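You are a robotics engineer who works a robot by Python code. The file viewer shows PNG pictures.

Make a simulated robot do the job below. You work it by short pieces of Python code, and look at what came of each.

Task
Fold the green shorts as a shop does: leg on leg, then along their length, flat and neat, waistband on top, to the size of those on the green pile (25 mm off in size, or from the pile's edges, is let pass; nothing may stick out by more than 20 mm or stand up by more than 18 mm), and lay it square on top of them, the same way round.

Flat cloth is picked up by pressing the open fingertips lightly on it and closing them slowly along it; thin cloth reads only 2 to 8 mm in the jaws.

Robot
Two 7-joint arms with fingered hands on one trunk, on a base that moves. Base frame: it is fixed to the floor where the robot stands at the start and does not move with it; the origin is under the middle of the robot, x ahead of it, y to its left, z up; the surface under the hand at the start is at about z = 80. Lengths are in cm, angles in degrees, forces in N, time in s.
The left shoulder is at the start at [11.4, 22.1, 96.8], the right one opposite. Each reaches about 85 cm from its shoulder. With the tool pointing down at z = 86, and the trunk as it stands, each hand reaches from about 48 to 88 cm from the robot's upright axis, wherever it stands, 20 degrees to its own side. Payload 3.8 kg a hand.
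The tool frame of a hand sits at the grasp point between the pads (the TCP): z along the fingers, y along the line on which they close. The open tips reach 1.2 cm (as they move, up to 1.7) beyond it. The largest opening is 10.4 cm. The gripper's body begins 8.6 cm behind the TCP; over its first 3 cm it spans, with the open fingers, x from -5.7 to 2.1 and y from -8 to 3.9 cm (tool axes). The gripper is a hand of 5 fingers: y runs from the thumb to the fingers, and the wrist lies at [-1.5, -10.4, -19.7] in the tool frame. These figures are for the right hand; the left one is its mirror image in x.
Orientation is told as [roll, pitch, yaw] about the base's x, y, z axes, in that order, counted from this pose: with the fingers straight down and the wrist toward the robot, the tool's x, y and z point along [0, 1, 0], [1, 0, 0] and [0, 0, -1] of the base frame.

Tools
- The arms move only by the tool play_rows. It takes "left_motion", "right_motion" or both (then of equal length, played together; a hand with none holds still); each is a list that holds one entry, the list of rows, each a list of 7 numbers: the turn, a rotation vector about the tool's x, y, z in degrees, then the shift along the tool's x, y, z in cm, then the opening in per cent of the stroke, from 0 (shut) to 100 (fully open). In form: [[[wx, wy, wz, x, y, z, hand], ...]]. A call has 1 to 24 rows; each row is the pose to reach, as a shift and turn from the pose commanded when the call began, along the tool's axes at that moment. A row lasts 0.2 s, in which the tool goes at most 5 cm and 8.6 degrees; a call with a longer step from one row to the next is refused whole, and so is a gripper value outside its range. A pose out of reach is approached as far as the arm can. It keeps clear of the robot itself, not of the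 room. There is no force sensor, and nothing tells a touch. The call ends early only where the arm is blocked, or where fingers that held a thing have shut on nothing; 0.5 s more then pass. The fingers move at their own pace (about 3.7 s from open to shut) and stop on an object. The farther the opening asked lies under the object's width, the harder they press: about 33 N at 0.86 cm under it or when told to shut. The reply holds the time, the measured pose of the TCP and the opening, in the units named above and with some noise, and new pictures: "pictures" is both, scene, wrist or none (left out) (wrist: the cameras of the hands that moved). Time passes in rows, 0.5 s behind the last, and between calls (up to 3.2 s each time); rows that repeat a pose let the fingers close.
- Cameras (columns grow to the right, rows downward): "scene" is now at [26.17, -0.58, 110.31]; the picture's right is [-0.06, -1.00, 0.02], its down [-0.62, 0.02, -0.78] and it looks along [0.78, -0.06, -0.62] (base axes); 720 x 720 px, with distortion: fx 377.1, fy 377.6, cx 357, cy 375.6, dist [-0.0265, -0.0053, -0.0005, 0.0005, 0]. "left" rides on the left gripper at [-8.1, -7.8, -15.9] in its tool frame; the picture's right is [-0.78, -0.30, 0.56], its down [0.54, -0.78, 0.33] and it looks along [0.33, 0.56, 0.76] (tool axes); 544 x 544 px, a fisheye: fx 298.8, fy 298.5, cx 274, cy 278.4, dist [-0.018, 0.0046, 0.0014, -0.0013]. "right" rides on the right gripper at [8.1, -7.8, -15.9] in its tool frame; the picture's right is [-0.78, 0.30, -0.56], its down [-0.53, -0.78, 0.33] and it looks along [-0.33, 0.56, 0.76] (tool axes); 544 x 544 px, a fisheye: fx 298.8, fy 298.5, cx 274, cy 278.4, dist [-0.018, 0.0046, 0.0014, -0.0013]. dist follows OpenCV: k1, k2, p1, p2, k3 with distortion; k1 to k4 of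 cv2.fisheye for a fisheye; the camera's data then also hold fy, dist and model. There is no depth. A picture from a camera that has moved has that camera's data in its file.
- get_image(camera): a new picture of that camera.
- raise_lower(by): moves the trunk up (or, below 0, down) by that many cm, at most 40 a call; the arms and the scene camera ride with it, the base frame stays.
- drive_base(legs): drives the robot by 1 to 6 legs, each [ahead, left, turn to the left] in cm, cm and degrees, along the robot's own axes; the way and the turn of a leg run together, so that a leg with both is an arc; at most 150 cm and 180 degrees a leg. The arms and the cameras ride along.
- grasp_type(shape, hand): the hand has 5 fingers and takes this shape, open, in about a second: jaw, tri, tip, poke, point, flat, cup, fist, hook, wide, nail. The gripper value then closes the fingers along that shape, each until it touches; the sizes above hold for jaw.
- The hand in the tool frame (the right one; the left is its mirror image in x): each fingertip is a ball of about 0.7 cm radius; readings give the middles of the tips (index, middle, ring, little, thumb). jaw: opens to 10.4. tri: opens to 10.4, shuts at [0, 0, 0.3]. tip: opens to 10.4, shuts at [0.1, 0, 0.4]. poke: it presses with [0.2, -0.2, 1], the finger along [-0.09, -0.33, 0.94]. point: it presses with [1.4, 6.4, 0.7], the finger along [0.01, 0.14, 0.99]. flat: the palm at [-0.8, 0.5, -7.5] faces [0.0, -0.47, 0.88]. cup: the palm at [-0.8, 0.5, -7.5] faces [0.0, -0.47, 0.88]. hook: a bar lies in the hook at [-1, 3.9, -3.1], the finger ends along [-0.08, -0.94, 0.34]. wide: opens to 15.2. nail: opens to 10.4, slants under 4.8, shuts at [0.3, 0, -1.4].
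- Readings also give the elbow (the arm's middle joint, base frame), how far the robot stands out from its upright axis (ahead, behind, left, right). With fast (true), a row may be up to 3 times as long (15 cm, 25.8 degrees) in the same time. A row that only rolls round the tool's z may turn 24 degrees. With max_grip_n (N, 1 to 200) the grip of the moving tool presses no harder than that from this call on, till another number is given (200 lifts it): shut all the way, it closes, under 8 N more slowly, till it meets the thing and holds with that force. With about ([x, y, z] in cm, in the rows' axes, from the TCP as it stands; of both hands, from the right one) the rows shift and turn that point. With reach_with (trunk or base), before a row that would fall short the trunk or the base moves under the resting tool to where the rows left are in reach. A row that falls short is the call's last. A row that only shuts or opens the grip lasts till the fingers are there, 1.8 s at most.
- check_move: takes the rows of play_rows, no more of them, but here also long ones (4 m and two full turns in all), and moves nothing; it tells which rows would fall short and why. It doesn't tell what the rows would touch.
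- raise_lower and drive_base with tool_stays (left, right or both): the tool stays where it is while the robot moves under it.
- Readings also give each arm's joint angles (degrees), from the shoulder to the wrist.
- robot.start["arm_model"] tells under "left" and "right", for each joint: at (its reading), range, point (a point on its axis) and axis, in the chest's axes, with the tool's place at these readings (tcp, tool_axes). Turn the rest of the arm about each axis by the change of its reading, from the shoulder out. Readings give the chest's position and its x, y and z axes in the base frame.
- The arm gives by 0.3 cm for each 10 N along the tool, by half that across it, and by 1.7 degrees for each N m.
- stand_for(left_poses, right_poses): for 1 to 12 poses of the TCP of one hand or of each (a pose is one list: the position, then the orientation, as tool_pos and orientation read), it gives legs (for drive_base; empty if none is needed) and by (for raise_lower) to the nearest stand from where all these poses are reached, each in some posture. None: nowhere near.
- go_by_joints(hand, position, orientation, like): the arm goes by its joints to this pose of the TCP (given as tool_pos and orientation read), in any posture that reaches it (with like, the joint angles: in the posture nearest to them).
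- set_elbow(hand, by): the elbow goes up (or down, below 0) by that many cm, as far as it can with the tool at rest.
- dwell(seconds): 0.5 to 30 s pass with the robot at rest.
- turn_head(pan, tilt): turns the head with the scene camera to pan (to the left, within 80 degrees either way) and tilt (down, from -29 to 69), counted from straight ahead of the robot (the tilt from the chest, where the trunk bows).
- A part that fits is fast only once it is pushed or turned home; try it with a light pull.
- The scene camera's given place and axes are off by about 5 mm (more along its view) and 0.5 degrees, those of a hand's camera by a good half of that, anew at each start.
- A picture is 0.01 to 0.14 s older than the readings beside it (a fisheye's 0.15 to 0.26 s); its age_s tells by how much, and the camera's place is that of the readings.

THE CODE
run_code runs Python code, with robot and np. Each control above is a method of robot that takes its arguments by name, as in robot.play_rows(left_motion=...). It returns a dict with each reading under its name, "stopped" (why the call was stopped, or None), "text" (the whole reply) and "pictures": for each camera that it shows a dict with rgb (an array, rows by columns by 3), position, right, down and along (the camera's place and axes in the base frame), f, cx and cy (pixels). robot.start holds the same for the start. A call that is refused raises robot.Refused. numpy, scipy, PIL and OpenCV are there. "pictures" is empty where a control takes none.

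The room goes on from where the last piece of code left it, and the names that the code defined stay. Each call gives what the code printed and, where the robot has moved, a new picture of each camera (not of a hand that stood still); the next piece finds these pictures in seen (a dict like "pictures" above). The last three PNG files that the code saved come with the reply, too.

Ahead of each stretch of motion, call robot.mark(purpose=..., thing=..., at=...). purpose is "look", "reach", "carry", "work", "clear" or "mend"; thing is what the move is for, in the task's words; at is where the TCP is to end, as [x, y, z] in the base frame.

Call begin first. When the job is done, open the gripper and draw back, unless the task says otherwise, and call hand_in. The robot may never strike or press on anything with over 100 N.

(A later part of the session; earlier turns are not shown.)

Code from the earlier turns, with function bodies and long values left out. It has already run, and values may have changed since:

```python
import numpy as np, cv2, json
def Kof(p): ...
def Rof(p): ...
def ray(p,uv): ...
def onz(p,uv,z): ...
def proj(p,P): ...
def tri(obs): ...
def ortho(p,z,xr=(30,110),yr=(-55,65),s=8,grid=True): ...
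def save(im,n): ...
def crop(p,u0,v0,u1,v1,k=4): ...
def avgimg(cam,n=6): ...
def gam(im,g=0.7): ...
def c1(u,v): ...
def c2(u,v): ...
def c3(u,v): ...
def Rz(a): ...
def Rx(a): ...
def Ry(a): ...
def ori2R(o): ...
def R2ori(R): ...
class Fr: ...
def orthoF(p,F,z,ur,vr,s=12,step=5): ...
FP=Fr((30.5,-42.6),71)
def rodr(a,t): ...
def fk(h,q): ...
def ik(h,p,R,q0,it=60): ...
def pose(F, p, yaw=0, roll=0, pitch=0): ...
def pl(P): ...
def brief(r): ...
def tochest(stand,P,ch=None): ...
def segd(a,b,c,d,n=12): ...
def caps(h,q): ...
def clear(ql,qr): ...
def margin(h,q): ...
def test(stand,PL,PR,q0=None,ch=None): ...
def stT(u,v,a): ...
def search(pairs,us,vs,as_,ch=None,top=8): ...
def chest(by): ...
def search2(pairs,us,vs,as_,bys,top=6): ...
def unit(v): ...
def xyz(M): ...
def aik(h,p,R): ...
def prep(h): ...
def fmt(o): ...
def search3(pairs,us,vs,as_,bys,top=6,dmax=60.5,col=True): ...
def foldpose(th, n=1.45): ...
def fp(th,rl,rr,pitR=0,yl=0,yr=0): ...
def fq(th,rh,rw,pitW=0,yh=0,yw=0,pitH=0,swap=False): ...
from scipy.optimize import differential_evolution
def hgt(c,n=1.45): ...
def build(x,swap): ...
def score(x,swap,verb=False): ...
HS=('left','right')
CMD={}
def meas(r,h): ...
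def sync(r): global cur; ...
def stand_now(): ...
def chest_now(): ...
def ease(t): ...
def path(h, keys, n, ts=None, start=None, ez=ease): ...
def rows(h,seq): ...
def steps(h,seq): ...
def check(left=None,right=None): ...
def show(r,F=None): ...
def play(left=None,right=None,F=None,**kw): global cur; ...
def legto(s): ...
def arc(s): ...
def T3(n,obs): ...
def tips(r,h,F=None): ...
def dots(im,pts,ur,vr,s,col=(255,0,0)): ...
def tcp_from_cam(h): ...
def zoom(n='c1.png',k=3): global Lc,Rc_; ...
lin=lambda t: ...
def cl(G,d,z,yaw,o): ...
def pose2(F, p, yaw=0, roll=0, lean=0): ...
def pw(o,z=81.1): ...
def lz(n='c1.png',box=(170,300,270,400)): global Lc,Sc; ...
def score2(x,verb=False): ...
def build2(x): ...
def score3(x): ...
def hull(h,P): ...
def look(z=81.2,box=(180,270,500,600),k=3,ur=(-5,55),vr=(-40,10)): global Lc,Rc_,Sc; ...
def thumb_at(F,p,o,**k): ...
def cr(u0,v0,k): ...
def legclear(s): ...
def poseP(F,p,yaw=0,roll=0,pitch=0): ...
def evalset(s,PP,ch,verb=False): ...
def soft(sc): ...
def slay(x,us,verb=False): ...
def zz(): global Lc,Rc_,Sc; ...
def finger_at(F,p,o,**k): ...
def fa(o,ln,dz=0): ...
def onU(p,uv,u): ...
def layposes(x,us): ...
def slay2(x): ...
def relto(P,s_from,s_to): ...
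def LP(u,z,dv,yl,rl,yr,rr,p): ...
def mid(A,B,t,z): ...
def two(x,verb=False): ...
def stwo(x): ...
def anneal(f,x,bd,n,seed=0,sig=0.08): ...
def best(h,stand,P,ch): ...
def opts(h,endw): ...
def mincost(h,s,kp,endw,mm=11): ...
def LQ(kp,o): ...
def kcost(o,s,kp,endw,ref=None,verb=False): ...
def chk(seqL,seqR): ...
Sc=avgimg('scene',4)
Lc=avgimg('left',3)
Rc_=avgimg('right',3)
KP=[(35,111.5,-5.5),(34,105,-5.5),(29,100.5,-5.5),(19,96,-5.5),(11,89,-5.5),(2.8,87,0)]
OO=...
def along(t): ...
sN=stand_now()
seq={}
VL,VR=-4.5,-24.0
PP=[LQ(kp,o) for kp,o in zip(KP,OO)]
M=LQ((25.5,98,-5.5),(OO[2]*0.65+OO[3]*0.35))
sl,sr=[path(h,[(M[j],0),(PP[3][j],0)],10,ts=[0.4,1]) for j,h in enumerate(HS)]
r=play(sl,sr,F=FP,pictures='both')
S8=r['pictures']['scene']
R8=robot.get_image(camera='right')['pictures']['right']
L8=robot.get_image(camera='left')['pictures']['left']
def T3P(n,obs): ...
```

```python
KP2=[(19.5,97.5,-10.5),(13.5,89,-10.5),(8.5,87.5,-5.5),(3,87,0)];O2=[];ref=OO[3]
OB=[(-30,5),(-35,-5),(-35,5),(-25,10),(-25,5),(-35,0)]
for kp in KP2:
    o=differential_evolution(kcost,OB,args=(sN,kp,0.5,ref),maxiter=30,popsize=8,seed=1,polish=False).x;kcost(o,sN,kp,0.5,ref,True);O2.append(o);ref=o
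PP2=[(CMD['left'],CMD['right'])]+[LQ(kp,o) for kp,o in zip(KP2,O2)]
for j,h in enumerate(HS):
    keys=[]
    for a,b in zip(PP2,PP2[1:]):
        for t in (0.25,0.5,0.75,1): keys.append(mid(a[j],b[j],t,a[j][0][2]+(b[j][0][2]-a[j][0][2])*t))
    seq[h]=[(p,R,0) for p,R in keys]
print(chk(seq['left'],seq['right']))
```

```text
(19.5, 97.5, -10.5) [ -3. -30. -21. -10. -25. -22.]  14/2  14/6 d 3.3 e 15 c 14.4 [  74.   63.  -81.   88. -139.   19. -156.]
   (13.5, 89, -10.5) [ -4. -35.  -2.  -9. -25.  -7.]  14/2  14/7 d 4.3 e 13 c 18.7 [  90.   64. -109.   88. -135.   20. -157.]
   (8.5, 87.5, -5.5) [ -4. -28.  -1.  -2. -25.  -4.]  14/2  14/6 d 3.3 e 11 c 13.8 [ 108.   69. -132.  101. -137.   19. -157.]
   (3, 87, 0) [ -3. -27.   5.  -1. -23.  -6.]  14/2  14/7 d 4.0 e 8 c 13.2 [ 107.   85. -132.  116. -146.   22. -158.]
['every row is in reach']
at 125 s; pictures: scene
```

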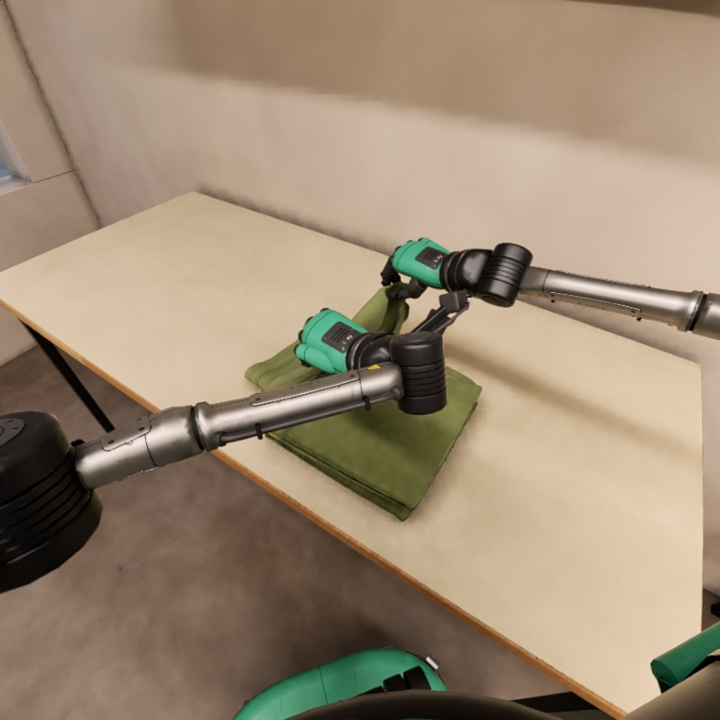

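```python
O2=[np.array(o,float) for o in ([-3,-28,-19,-10,-23,-21],[-4,-32,-3,-9,-23,-8],[-4,-27,-1,-3,-23,-5],[-4,-25,1,-2,-22,-7])]
KP2[0]=(18.5,96.8,-9.5)
PP2=[LQ(kp,o) for kp,o in zip(KP2,O2)]
sl,sr=[path(h,[(PP2[0][j],0),(PP2[1][j],0)],14,ts=[0.35,1]) for j,h in enumerate(HS)]
check(sl,sr)
r=play(sl,sr,F=FP,pictures='both')
R8=r['pictures']['right'];save(np.hstack([gam(crop(R8,0,200,330,500,3),0.55)]),'c1.png')
```

```text
steps {'left': (np.float64(1.4), 2.3), 'right': (np.float64(1.4), 1.9)}
every row is in reach
left fingertips at the last pose, as now bent (base frame): [[50.5, -34.2, 89.4], [49.0, -33.6, 88.3], [43.5, -33.5, 93.3], [42.3, -33.0, 93.1], [49.1, -35.4, 89.1]]
right fingertips at the last pose, as now bent (base frame): [[67.9, -39.5, 88.7], [68.3, -41.5, 89.4], [66.6, -42.7, 95.9], [67.3, -43.3, 96.7], [66.6, -40.8, 88.7]]
model m/d/e 11/1/12 11/1/10 10/2/10 9/2/10 9/2/10 9/2/10 9/3/10 9/3/9 9/3/9 9/3/9 9/3/9 9/3/9 9/3/9 9/3/9
t 127.7 stopped None base [-4.27, -43.2, 31.4] chest [-4.78, -43.43, 121.29]
left F [ 13.45 -14.99  89.08] err [-0.05  0.01  0.08] rot err [-0.1  0.   0.1] w 0.41 q [61.8, -10.1, -86.6, 74.2, 4.9, -87.6, 130.7]
right F [ 13.45 -34.45  89.19] err [-0.05  0.05  0.19] rot err [-0.1 -0.2  0. ] w 0.3 q [80.9, 65.0, -97.4, 87.2, -127.1, 21.2, -168.2]
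["left joints allow a turn about the tool's z of: [220.0, -30.0]", "right joints allow a turn about the tool's z of: [0.0, 0.0]"]
at 128 s; pictures: scene, right, left, c1.png
```

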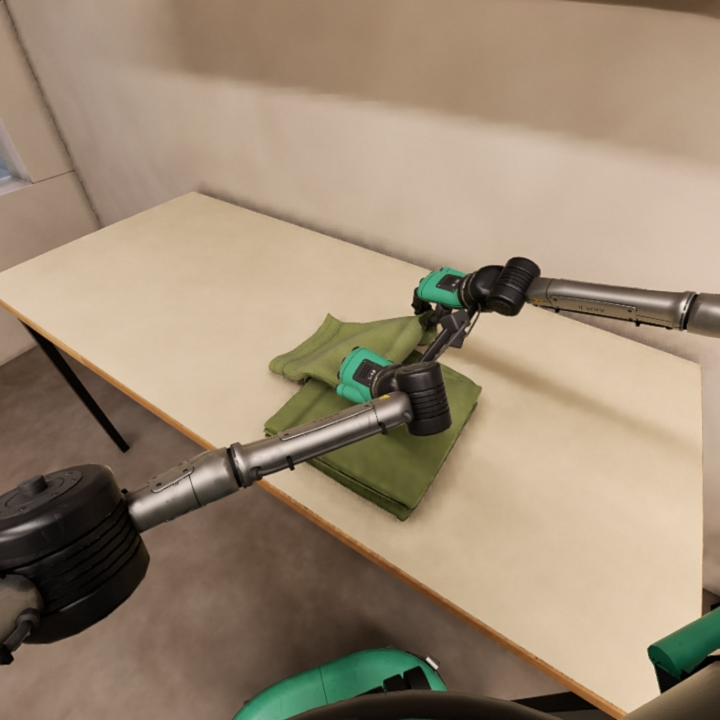

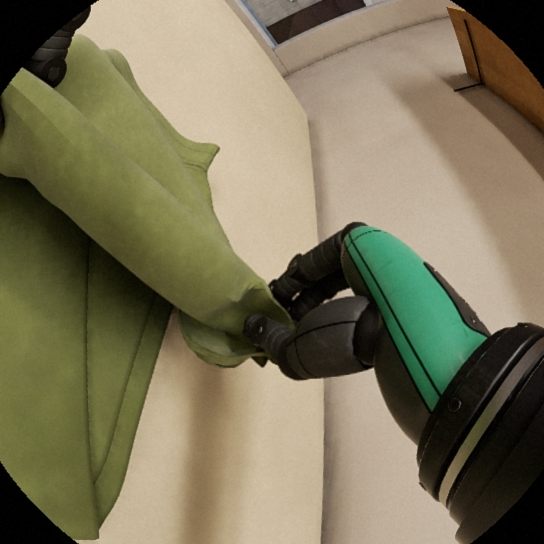

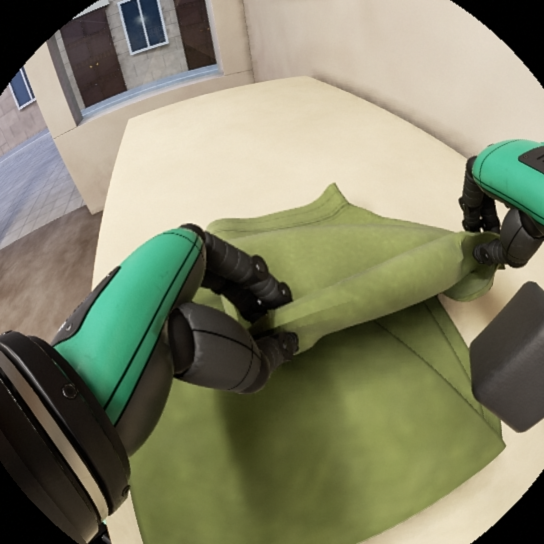

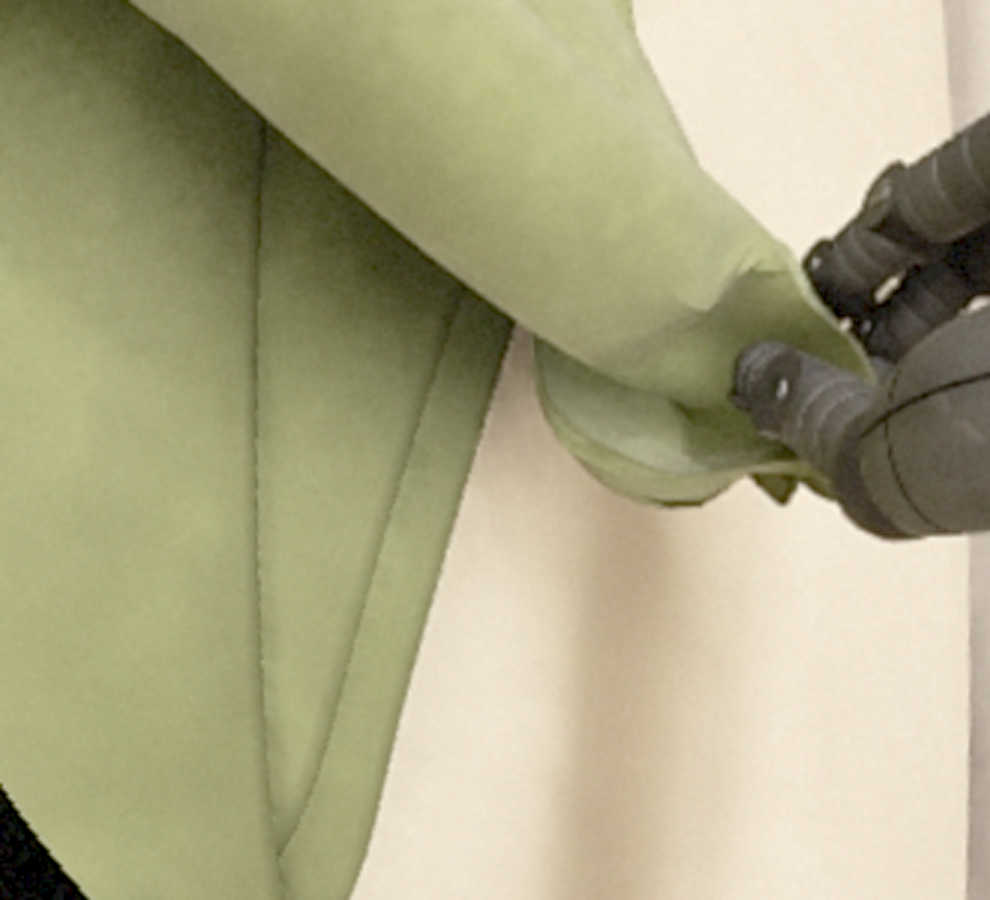

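```python
KP3=[(11.8,87.3,-6.5),(8.8,87,-2.2),(5,87,-0.2)];O3=[O2[2]*0.7+O2[1]*0.3,O2[2]*0.5+O2[3]*0.5,O2[3]]
PP3=[LQ(kp,o) for kp,o in zip(KP3,O3)]
sl,sr=[path(h,[(P[j],0) for P in PP3],18,ts=[0.33,0.68,1]) for j,h in enumerate(HS)]
check(sl,sr)
r=play(sl,sr,F=FP,pictures='none')
def lookP(z=85.5,ur=(-6,36),vr=(-38,6),s=11,box=(240,290,520,540)):
    global Sc,Lc,Rc_
    Sc=avgimg('scene',3);Lc=avgimg('left',2);Rc_=avgimg('right',2)
    save(np.hstack([orthoF(q,FP,z,ur,vr,s=s) for q in (Sc,Lc,Rc_)]),'c1.png')
    save(gam(crop(Sc,*box,4),0.65),'c2.png')
lookP()
```

```text
steps {'left': (np.float64(1.2), 0.7), 'right': (np.float64(1.2), 0.9)}
every row is in reach
left fingertips at the last pose, as now bent (base frame): [[38.1, -38.9, 87.1], [36.3, -38.3, 86.3], [31.7, -38.0, 92.0], [30.4, -37.6, 91.9], [36.6, -40.1, 87.1]]
right fingertips at the last pose, as now bent (base frame): [[55.2, -44.3, 86.6], [55.9, -46.1, 87.4], [54.4, -47.0, 94.0], [55.2, -47.6, 94.8], [54.1, -45.6, 86.7]]
model m/d/e 11/3/10 10/3/9 11/3/9 11/3/8 11/3/8 12/3/8 12/3/7 12/3/6 12/3/5 12/3/4 12/3/3 12/3/2 11/3/1 11/3/1 10/3/0 9/3/0 9/3/0 8/3/-1
t 131.7 stopped None base [-4.27, -43.2, 31.4] chest [-4.82, -43.37, 121.29]
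left F [ 5.19 -4.71 87.39] err [ 0.19 -0.01  0.39] rot err [-0.4 -0.6  0.4] w 0.33 q [54.6, -5.8, -90.8, 95.4, 5.7, -106.3, 134.6]
right F [  5.12 -24.05  87.33] err [0.12 0.15 0.33] rot err [-0.1 -0.3  0.3] w 0.3 q [73.4, 83.2, -96.4, 114.5, -144.2, 23.6, -158.9]
["left joints allow a turn about the tool's z of: [360.0, -50.0]", "right joints allow a turn about the tool's z of: [0.0, 0.0]"]
at 132 s; pictures: scene, right, left, c1.png, c2.png
```

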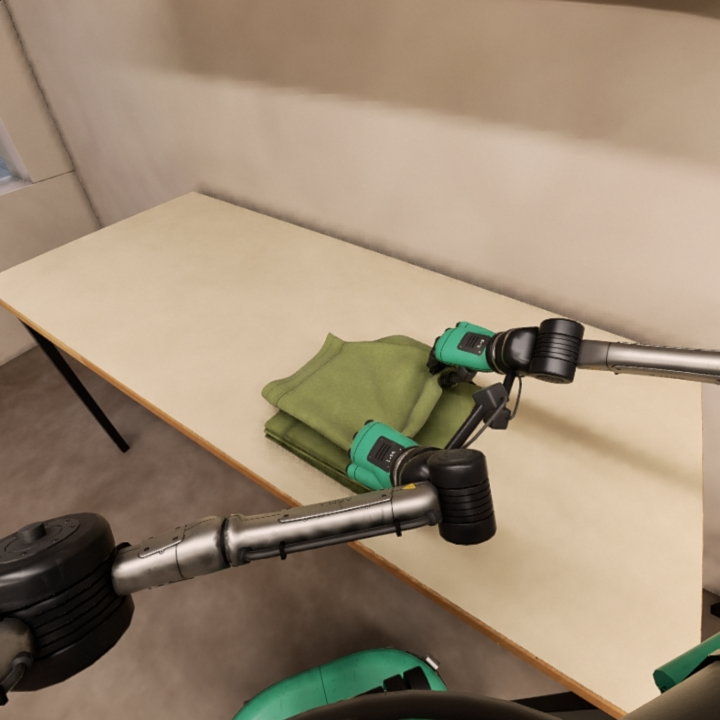

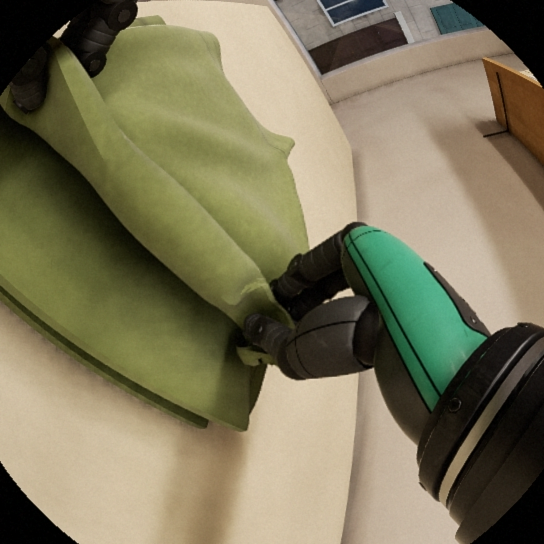

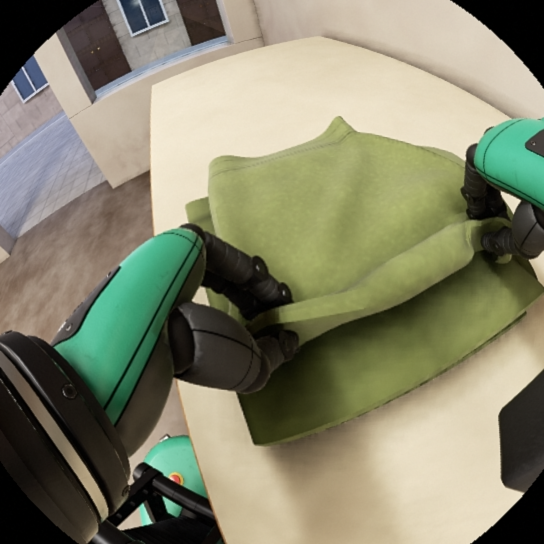

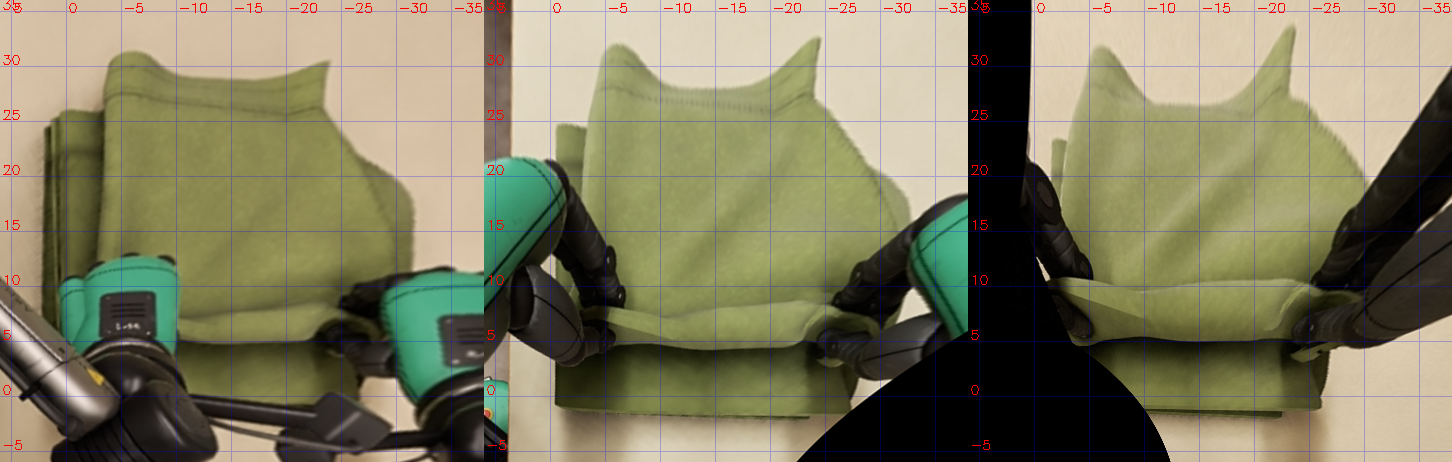

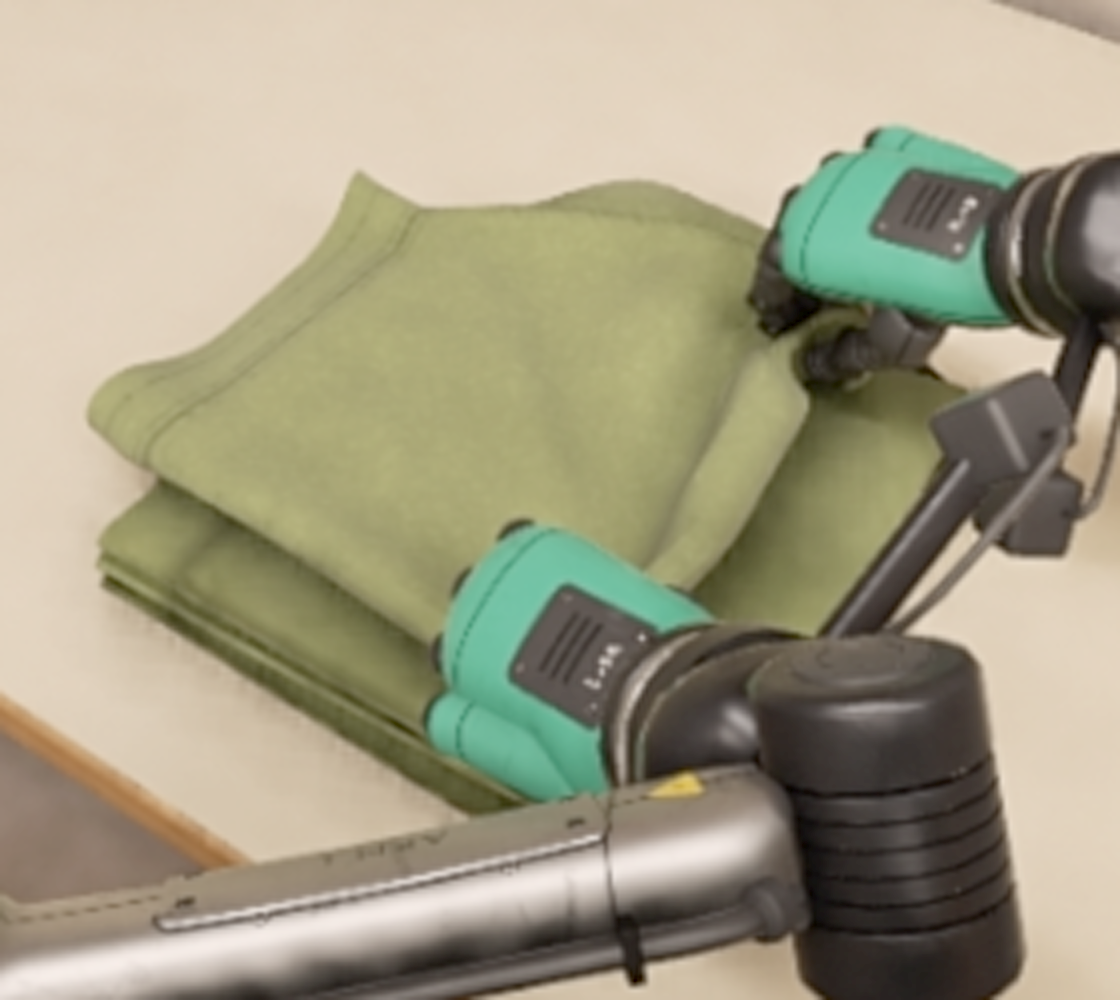

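```python
PA=LQ((4.3,87.8,1.6),O2[3]);PB=LQ((3.0,87.7,2.8),O2[3])
PB=((PB[0][0]+FP.R@[-0.4,0,0],PB[0][1]),(PB[1][0]+FP.R@[0.3,0,0],PB[1][1]))
sl,sr=[path(h,[(PA[j],0),(PB[j],0)],8) for j,h in enumerate(HS)]
check(sl,sr)
r=play(sl+sl[-1:],sr+sr[-1:],F=FP,pictures='none')
lookP()
```

```text
steps {'left': (np.float64(0.6), 0.0), 'right': (np.float64(0.6), 0.0)}
every row is in reach
left fingertips at the last pose, as now bent (base frame): [[34.5, -40.2, 87.7], [32.8, -39.5, 87.0], [28.1, -39.3, 92.6], [26.8, -38.9, 92.6], [33.0, -41.4, 87.8]]
right fingertips at the last pose, as now bent (base frame): [[51.8, -44.9, 87.3], [52.4, -46.8, 88.2], [51.0, -47.6, 94.7], [51.8, -48.2, 95.5], [50.6, -46.2, 87.3]]
model m/d/e 12/3/2 9/3/-1 9/3/-2 9/3/-3 8/3/-4 8/3/-4 8/3/-5 7/3/-5
t 133.8 stopped None base [-4.27, -43.2, 31.4] chest [-4.77, -43.41, 121.31]
left F [ 2.64 -1.69 87.73] err [0.04 0.01 0.03] rot err [-0.1 -0.2  0.3] w 0.33 q [53.0, -5.4, -93.3, 101.3, 5.2, -111.6, 137.3]
right F [  3.23 -21.18  87.86] err [-0.07  0.02  0.16] rot err [-0.1  0.   0.1] w 0.3 q [71.5, 87.8, -96.0, 122.2, -150.4, 25.9, -153.2]
["left joints allow a turn about the tool's z of: [360.0, -10.0]", "right joints allow a turn about the tool's z of: [0.0, 0.0]"]
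at 134 s; pictures: scene, right, left, c1.png, c2.png
```

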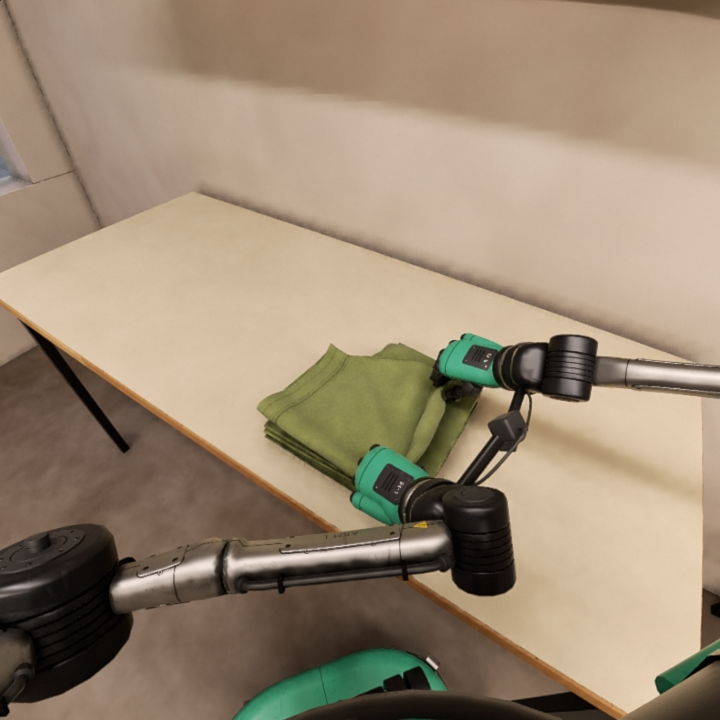

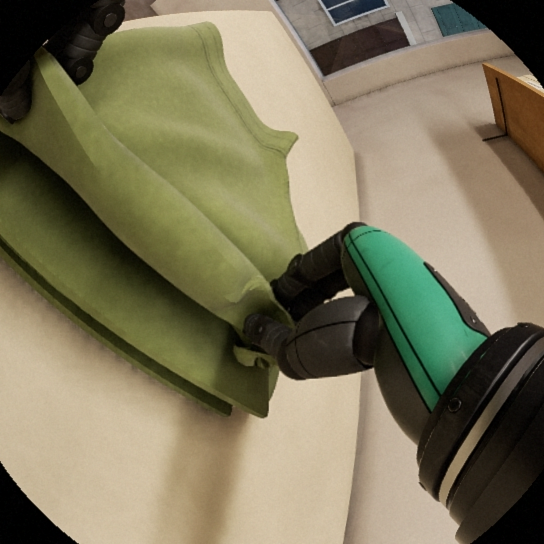

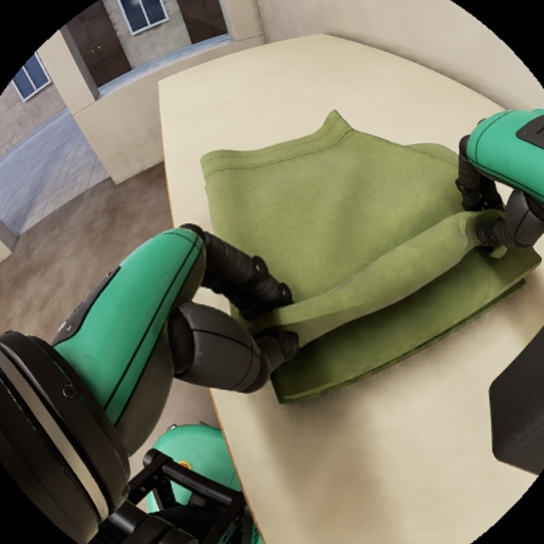

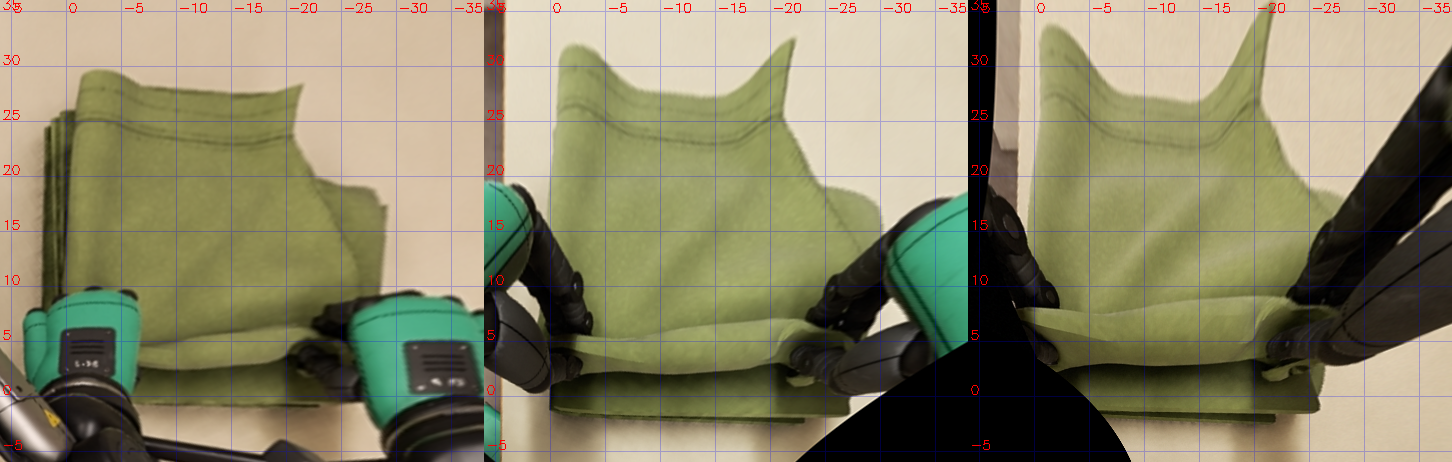

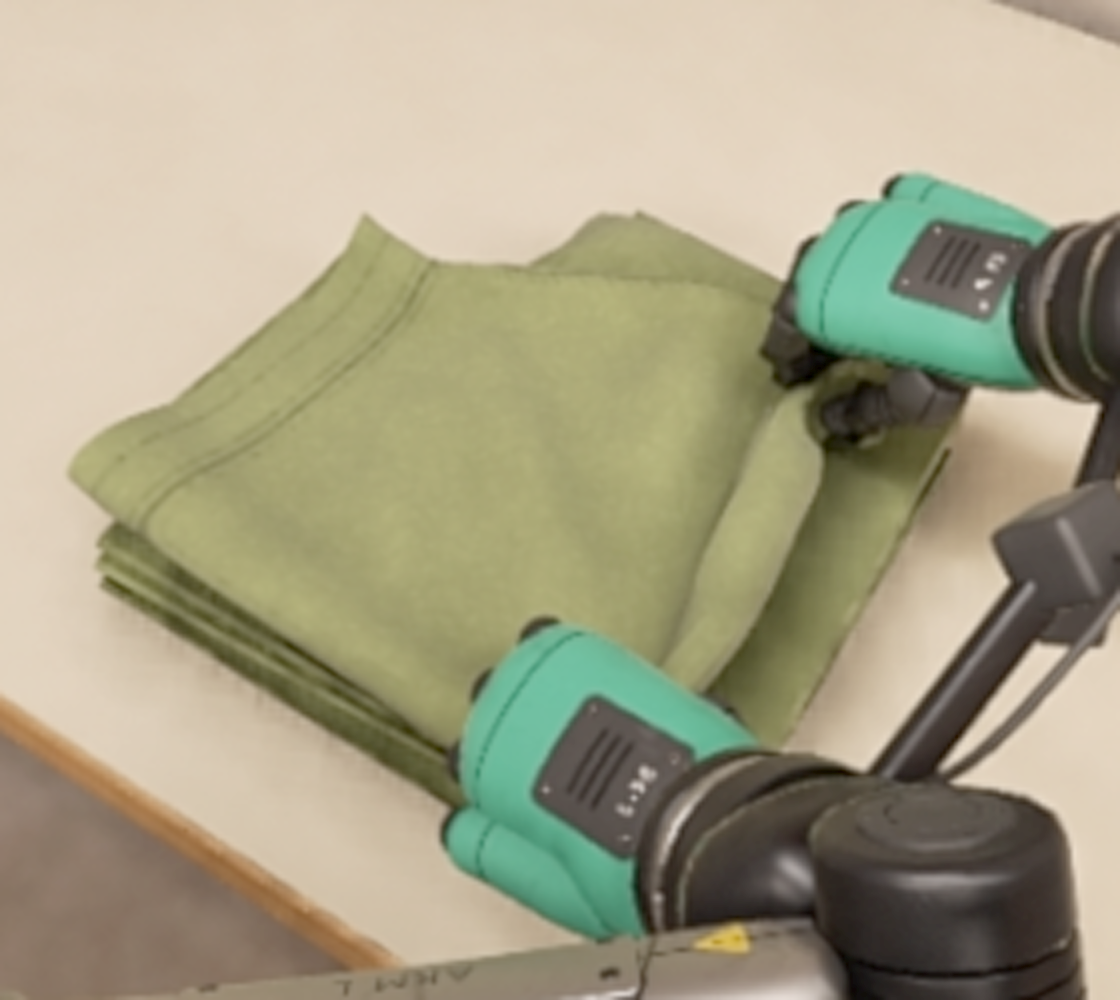

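```python
d=cr(240,290,4)
T3P('far waist corner',[(Sc,d(366,214)),(Lc,(334,110)),(Rc_,(297,137))])
T3P('far band low',[(Sc,d(435,260)),(Lc,(354,129)),(Rc_,(286,156))])
T3P('near waist corner',[(Sc,d(72,465)),(Lc,(203,156)),(Rc_,(210,23))])
save(gam(crop(Lc,180,90,544,420,3),0.6),'c1.png');save(gam(crop(Rc_,180,240,340,430,5),0.6),'c2.png')
```

```text
far waist corner [ 26.2  -18.62  88.55] [0.06, 0.2, 0.26]
far band low [ 22.5  -18.93  87.42] [0.07, 0.33, 0.28]
near waist corner [28.62 -1.45 86.87] [0.23, 0.15, 0.14]
at 134 s; pictures: c1.png, c2.png
```

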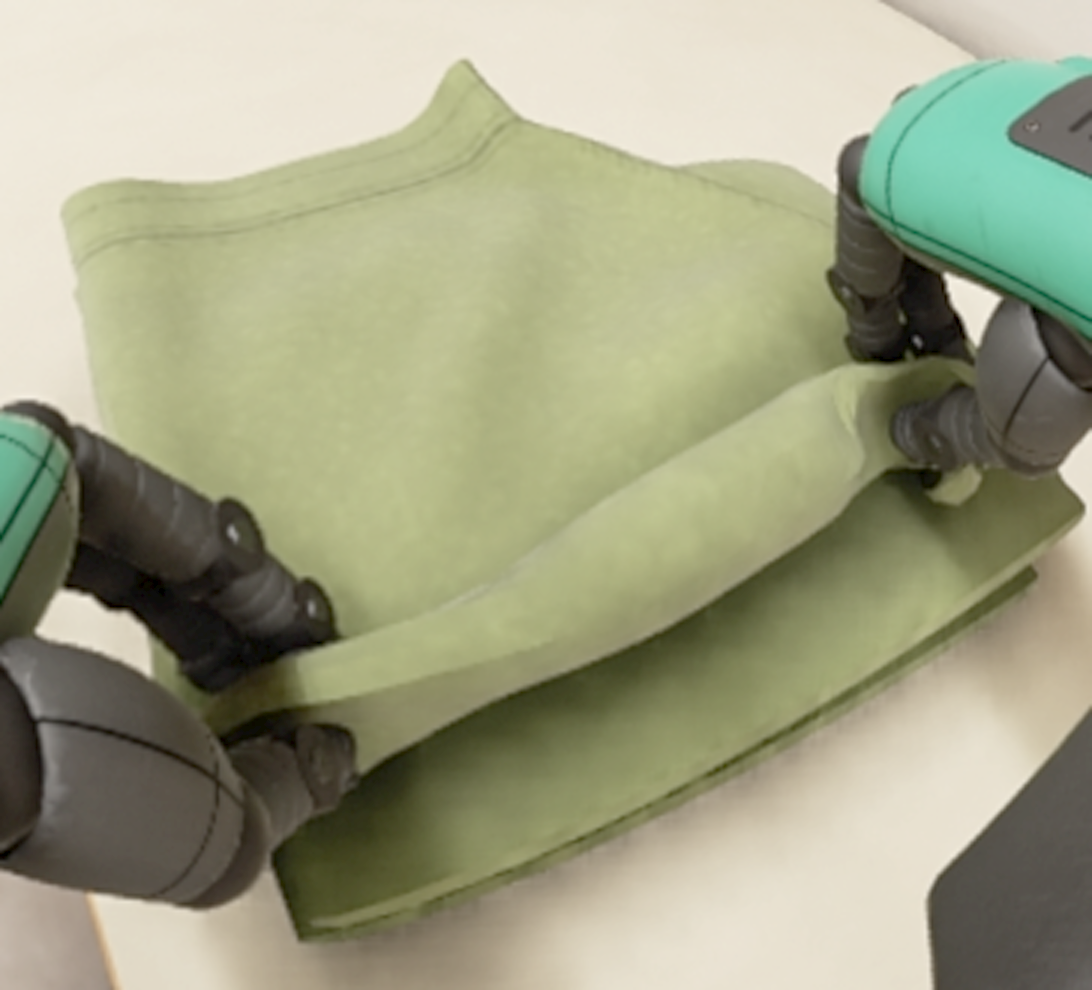

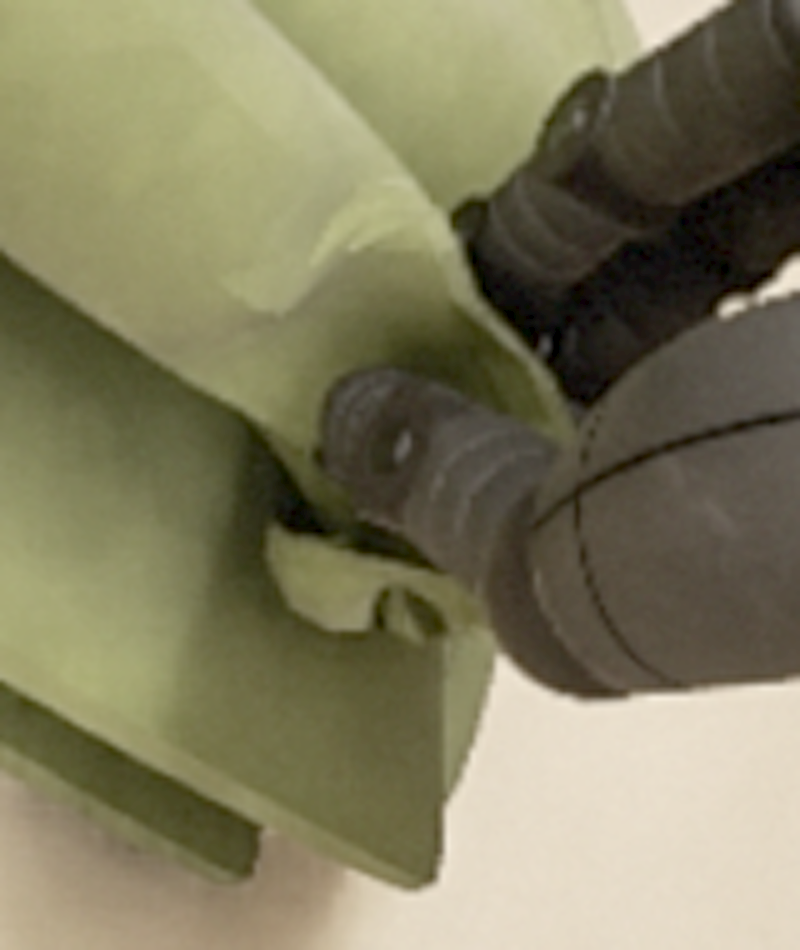

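```python
PL=poseP(FP,[1.5,VL+1.3,87.4],yaw=-5,roll=-24,pitch=3);PR=poseP(FP,[2.7,VR+1.3,87.4],yaw=-2,roll=-21,pitch=-5)
sl=path('left',[(PL,0)],5);sr=path('right',[(PR,0)],5);check(sl,sr)
r=play(sl,sr,F=FP,pictures='none')
robot.mark(purpose="clear",thing="green shorts",at=list(FP.w([0.5,VR+1.3,88.5]).round(1)))
def finger_atP(p,o,**k):
    P,R=poseP(FP,p,**k);return (P-R@[0,(0.8+0.0515*o),0.4],R)
print(tips(r,'left',FP)[[0,1,4]].tolist(),tips(r,'right',FP)[[0,1,4]].tolist())
QL=finger_atP([3.6,VL+1.2,87.3],35,yaw=-5,roll=-22,pitch=12);QR=finger_atP([4.7,VR+1.2,87.3],35,yaw=-2,roll=-18,pitch=8)
sl=path('left',[(QL,35)],8,ez=lin);sr=path('right',[(QR,35)],8,ez=lin);check(sl,sr)
```

```text
steps {'left': (np.float64(0.5), 0.5), 'right': (np.float64(0.4), 0.6)}
every row is in reach
left fingertips at the last pose, as now bent (base frame): [[35.5, -41.8, 87.4], [33.8, -41.1, 86.7], [29.3, -40.7, 92.4], [28.0, -40.2, 92.4], [34.0, -43.0, 87.5]]
right fingertips at the last pose, as now bent (base frame): [[53.0, -46.0, 86.9], [53.6, -47.8, 87.9], [52.4, -48.5, 94.4], [53.3, -49.0, 95.2], [51.8, -47.2, 87.0]]
model m/d/e 12/3/-1 7/3/-5 6/2/-5 6/2/-5 5/2/-5
t 135.3 stopped None base [-4.27, -43.2, 31.4] chest [-4.87, -43.37, 121.32]
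left F [ 1.49 -3.04 87.57] err [-0.01  0.16  0.17] rot err [-0.1  0.1 -0. ] w 0.33 q [52.6, -7.9, -91.9, 97.8, 6.6, -109.4, 135.6]
right F [  2.75 -22.53  87.68] err [0.05 0.17 0.28] rot err [-0.2 -0.3  0.2] w 0.3 q [72.5, 87.5, -95.6, 119.2, -140.7, 25.3, -162.4]
["left joints allow a turn about the tool's z of: [360.0, -40.0]", "right joints allow a turn about the tool's z of: [0.0, 0.0]"]
[[2.49, -4.34, 87.51], [2.52, -2.47, 86.73], [0.88, -3.3, 87.66]] [[4.17, -22.17, 87.13], [2.66, -23.42, 88.16], [2.68, -21.5, 87.2]]
steps {'left': (np.float64(0.1), 1.2), 'right': (np.float64(0.1), 1.7)}
every row is in reach
left fingertips at the last pose, as now bent (base frame): [[35.2, -42.1, 87.9], [33.4, -41.5, 87.3], [29.3, -40.2, 93.3], [28.1, -39.8, 93.3], [33.7, -43.2, 88.3]]
right fingertips at the last pose, as now bent (base frame): [[52.6, -46.6, 87.2], [53.4, -48.2, 88.5], [53.0, -47.6, 95.1], [53.9, -48.0, 95.9], [51.5, -47.7, 87.7]]
model m/d/e 5/2/0 3/2/-3 3/2/-3 3/2/-3 3/2/-3 3/2/-3 3/2/-3 3/2/-2
at 135 s; pictures: scene, right, left
```

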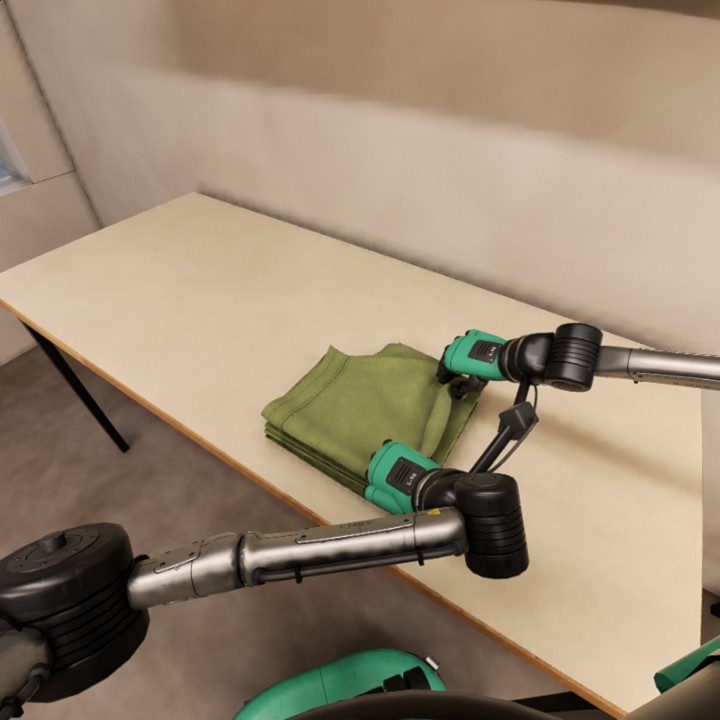

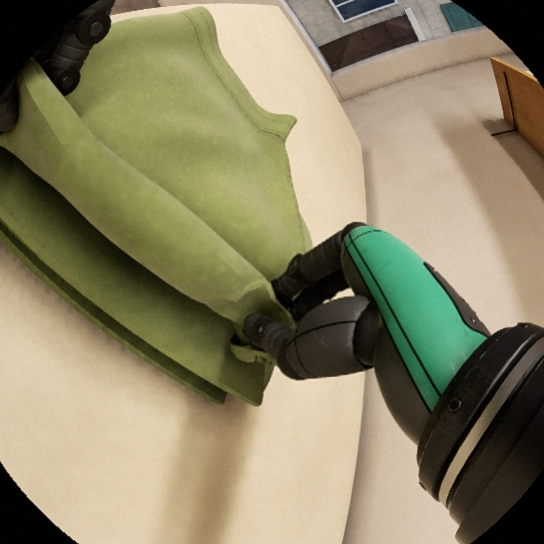

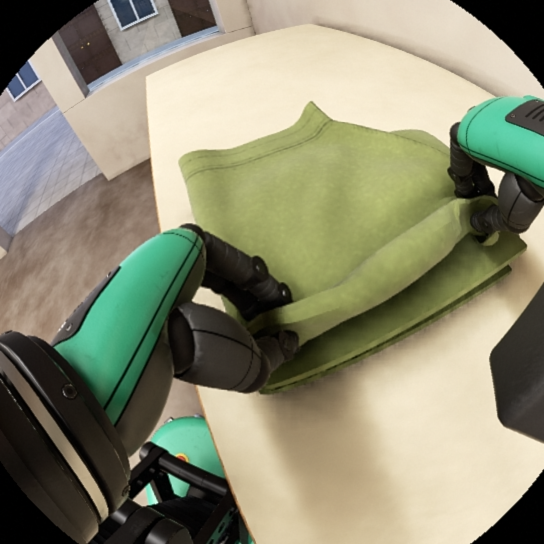

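```python
r=play(sl,sr,F=FP,pictures='none')
print(tips(r,'left',FP)[[0,1,4]].tolist(),tips(r,'right',FP)[[0,1,4]].tolist())
lookP()
save(np.hstack([gam(crop(Lc,160,90,544,450,2),0.6),gam(crop(Rc_,140,220,320,460,3),0.6)]),'c3.png')
```

```text
t 138.6 stopped None base [-4.27, -43.2, 31.4] chest [-4.77, -43.44, 121.27]
left F [ 1.02 -2.92 88.19] err [-0.1   0.02  0.07] rot err [ 0.1 -0.1 -0.2] w 3.7 q [53.3, -5.5, -87.2, 100.4, 15.2, -106.8, 135.5]
right F [  2.09 -22.59  88.16] err [-0.08 -0.    0.15] rot err [ 0.1 -0.3 -0.1] w 3.7 q [117.8, 79.4, -136.9, 116.3, -120.4, 37.4, -173.2]
["left joints allow a turn about the tool's z of: [360.0, -40.0]", "right joints allow a turn about the tool's z of: [350.0, 0.0]"]
[[3.35, -4.01, 87.68], [3.48, -2.43, 87.11], [-1.52, -2.82, 88.38]] [[4.54, -22.01, 87.23], [4.53, -23.68, 87.76], [-0.54, -22.58, 88.2]]
at 139 s; pictures: scene, right, left, c1.png, c2.png, c3.png
```

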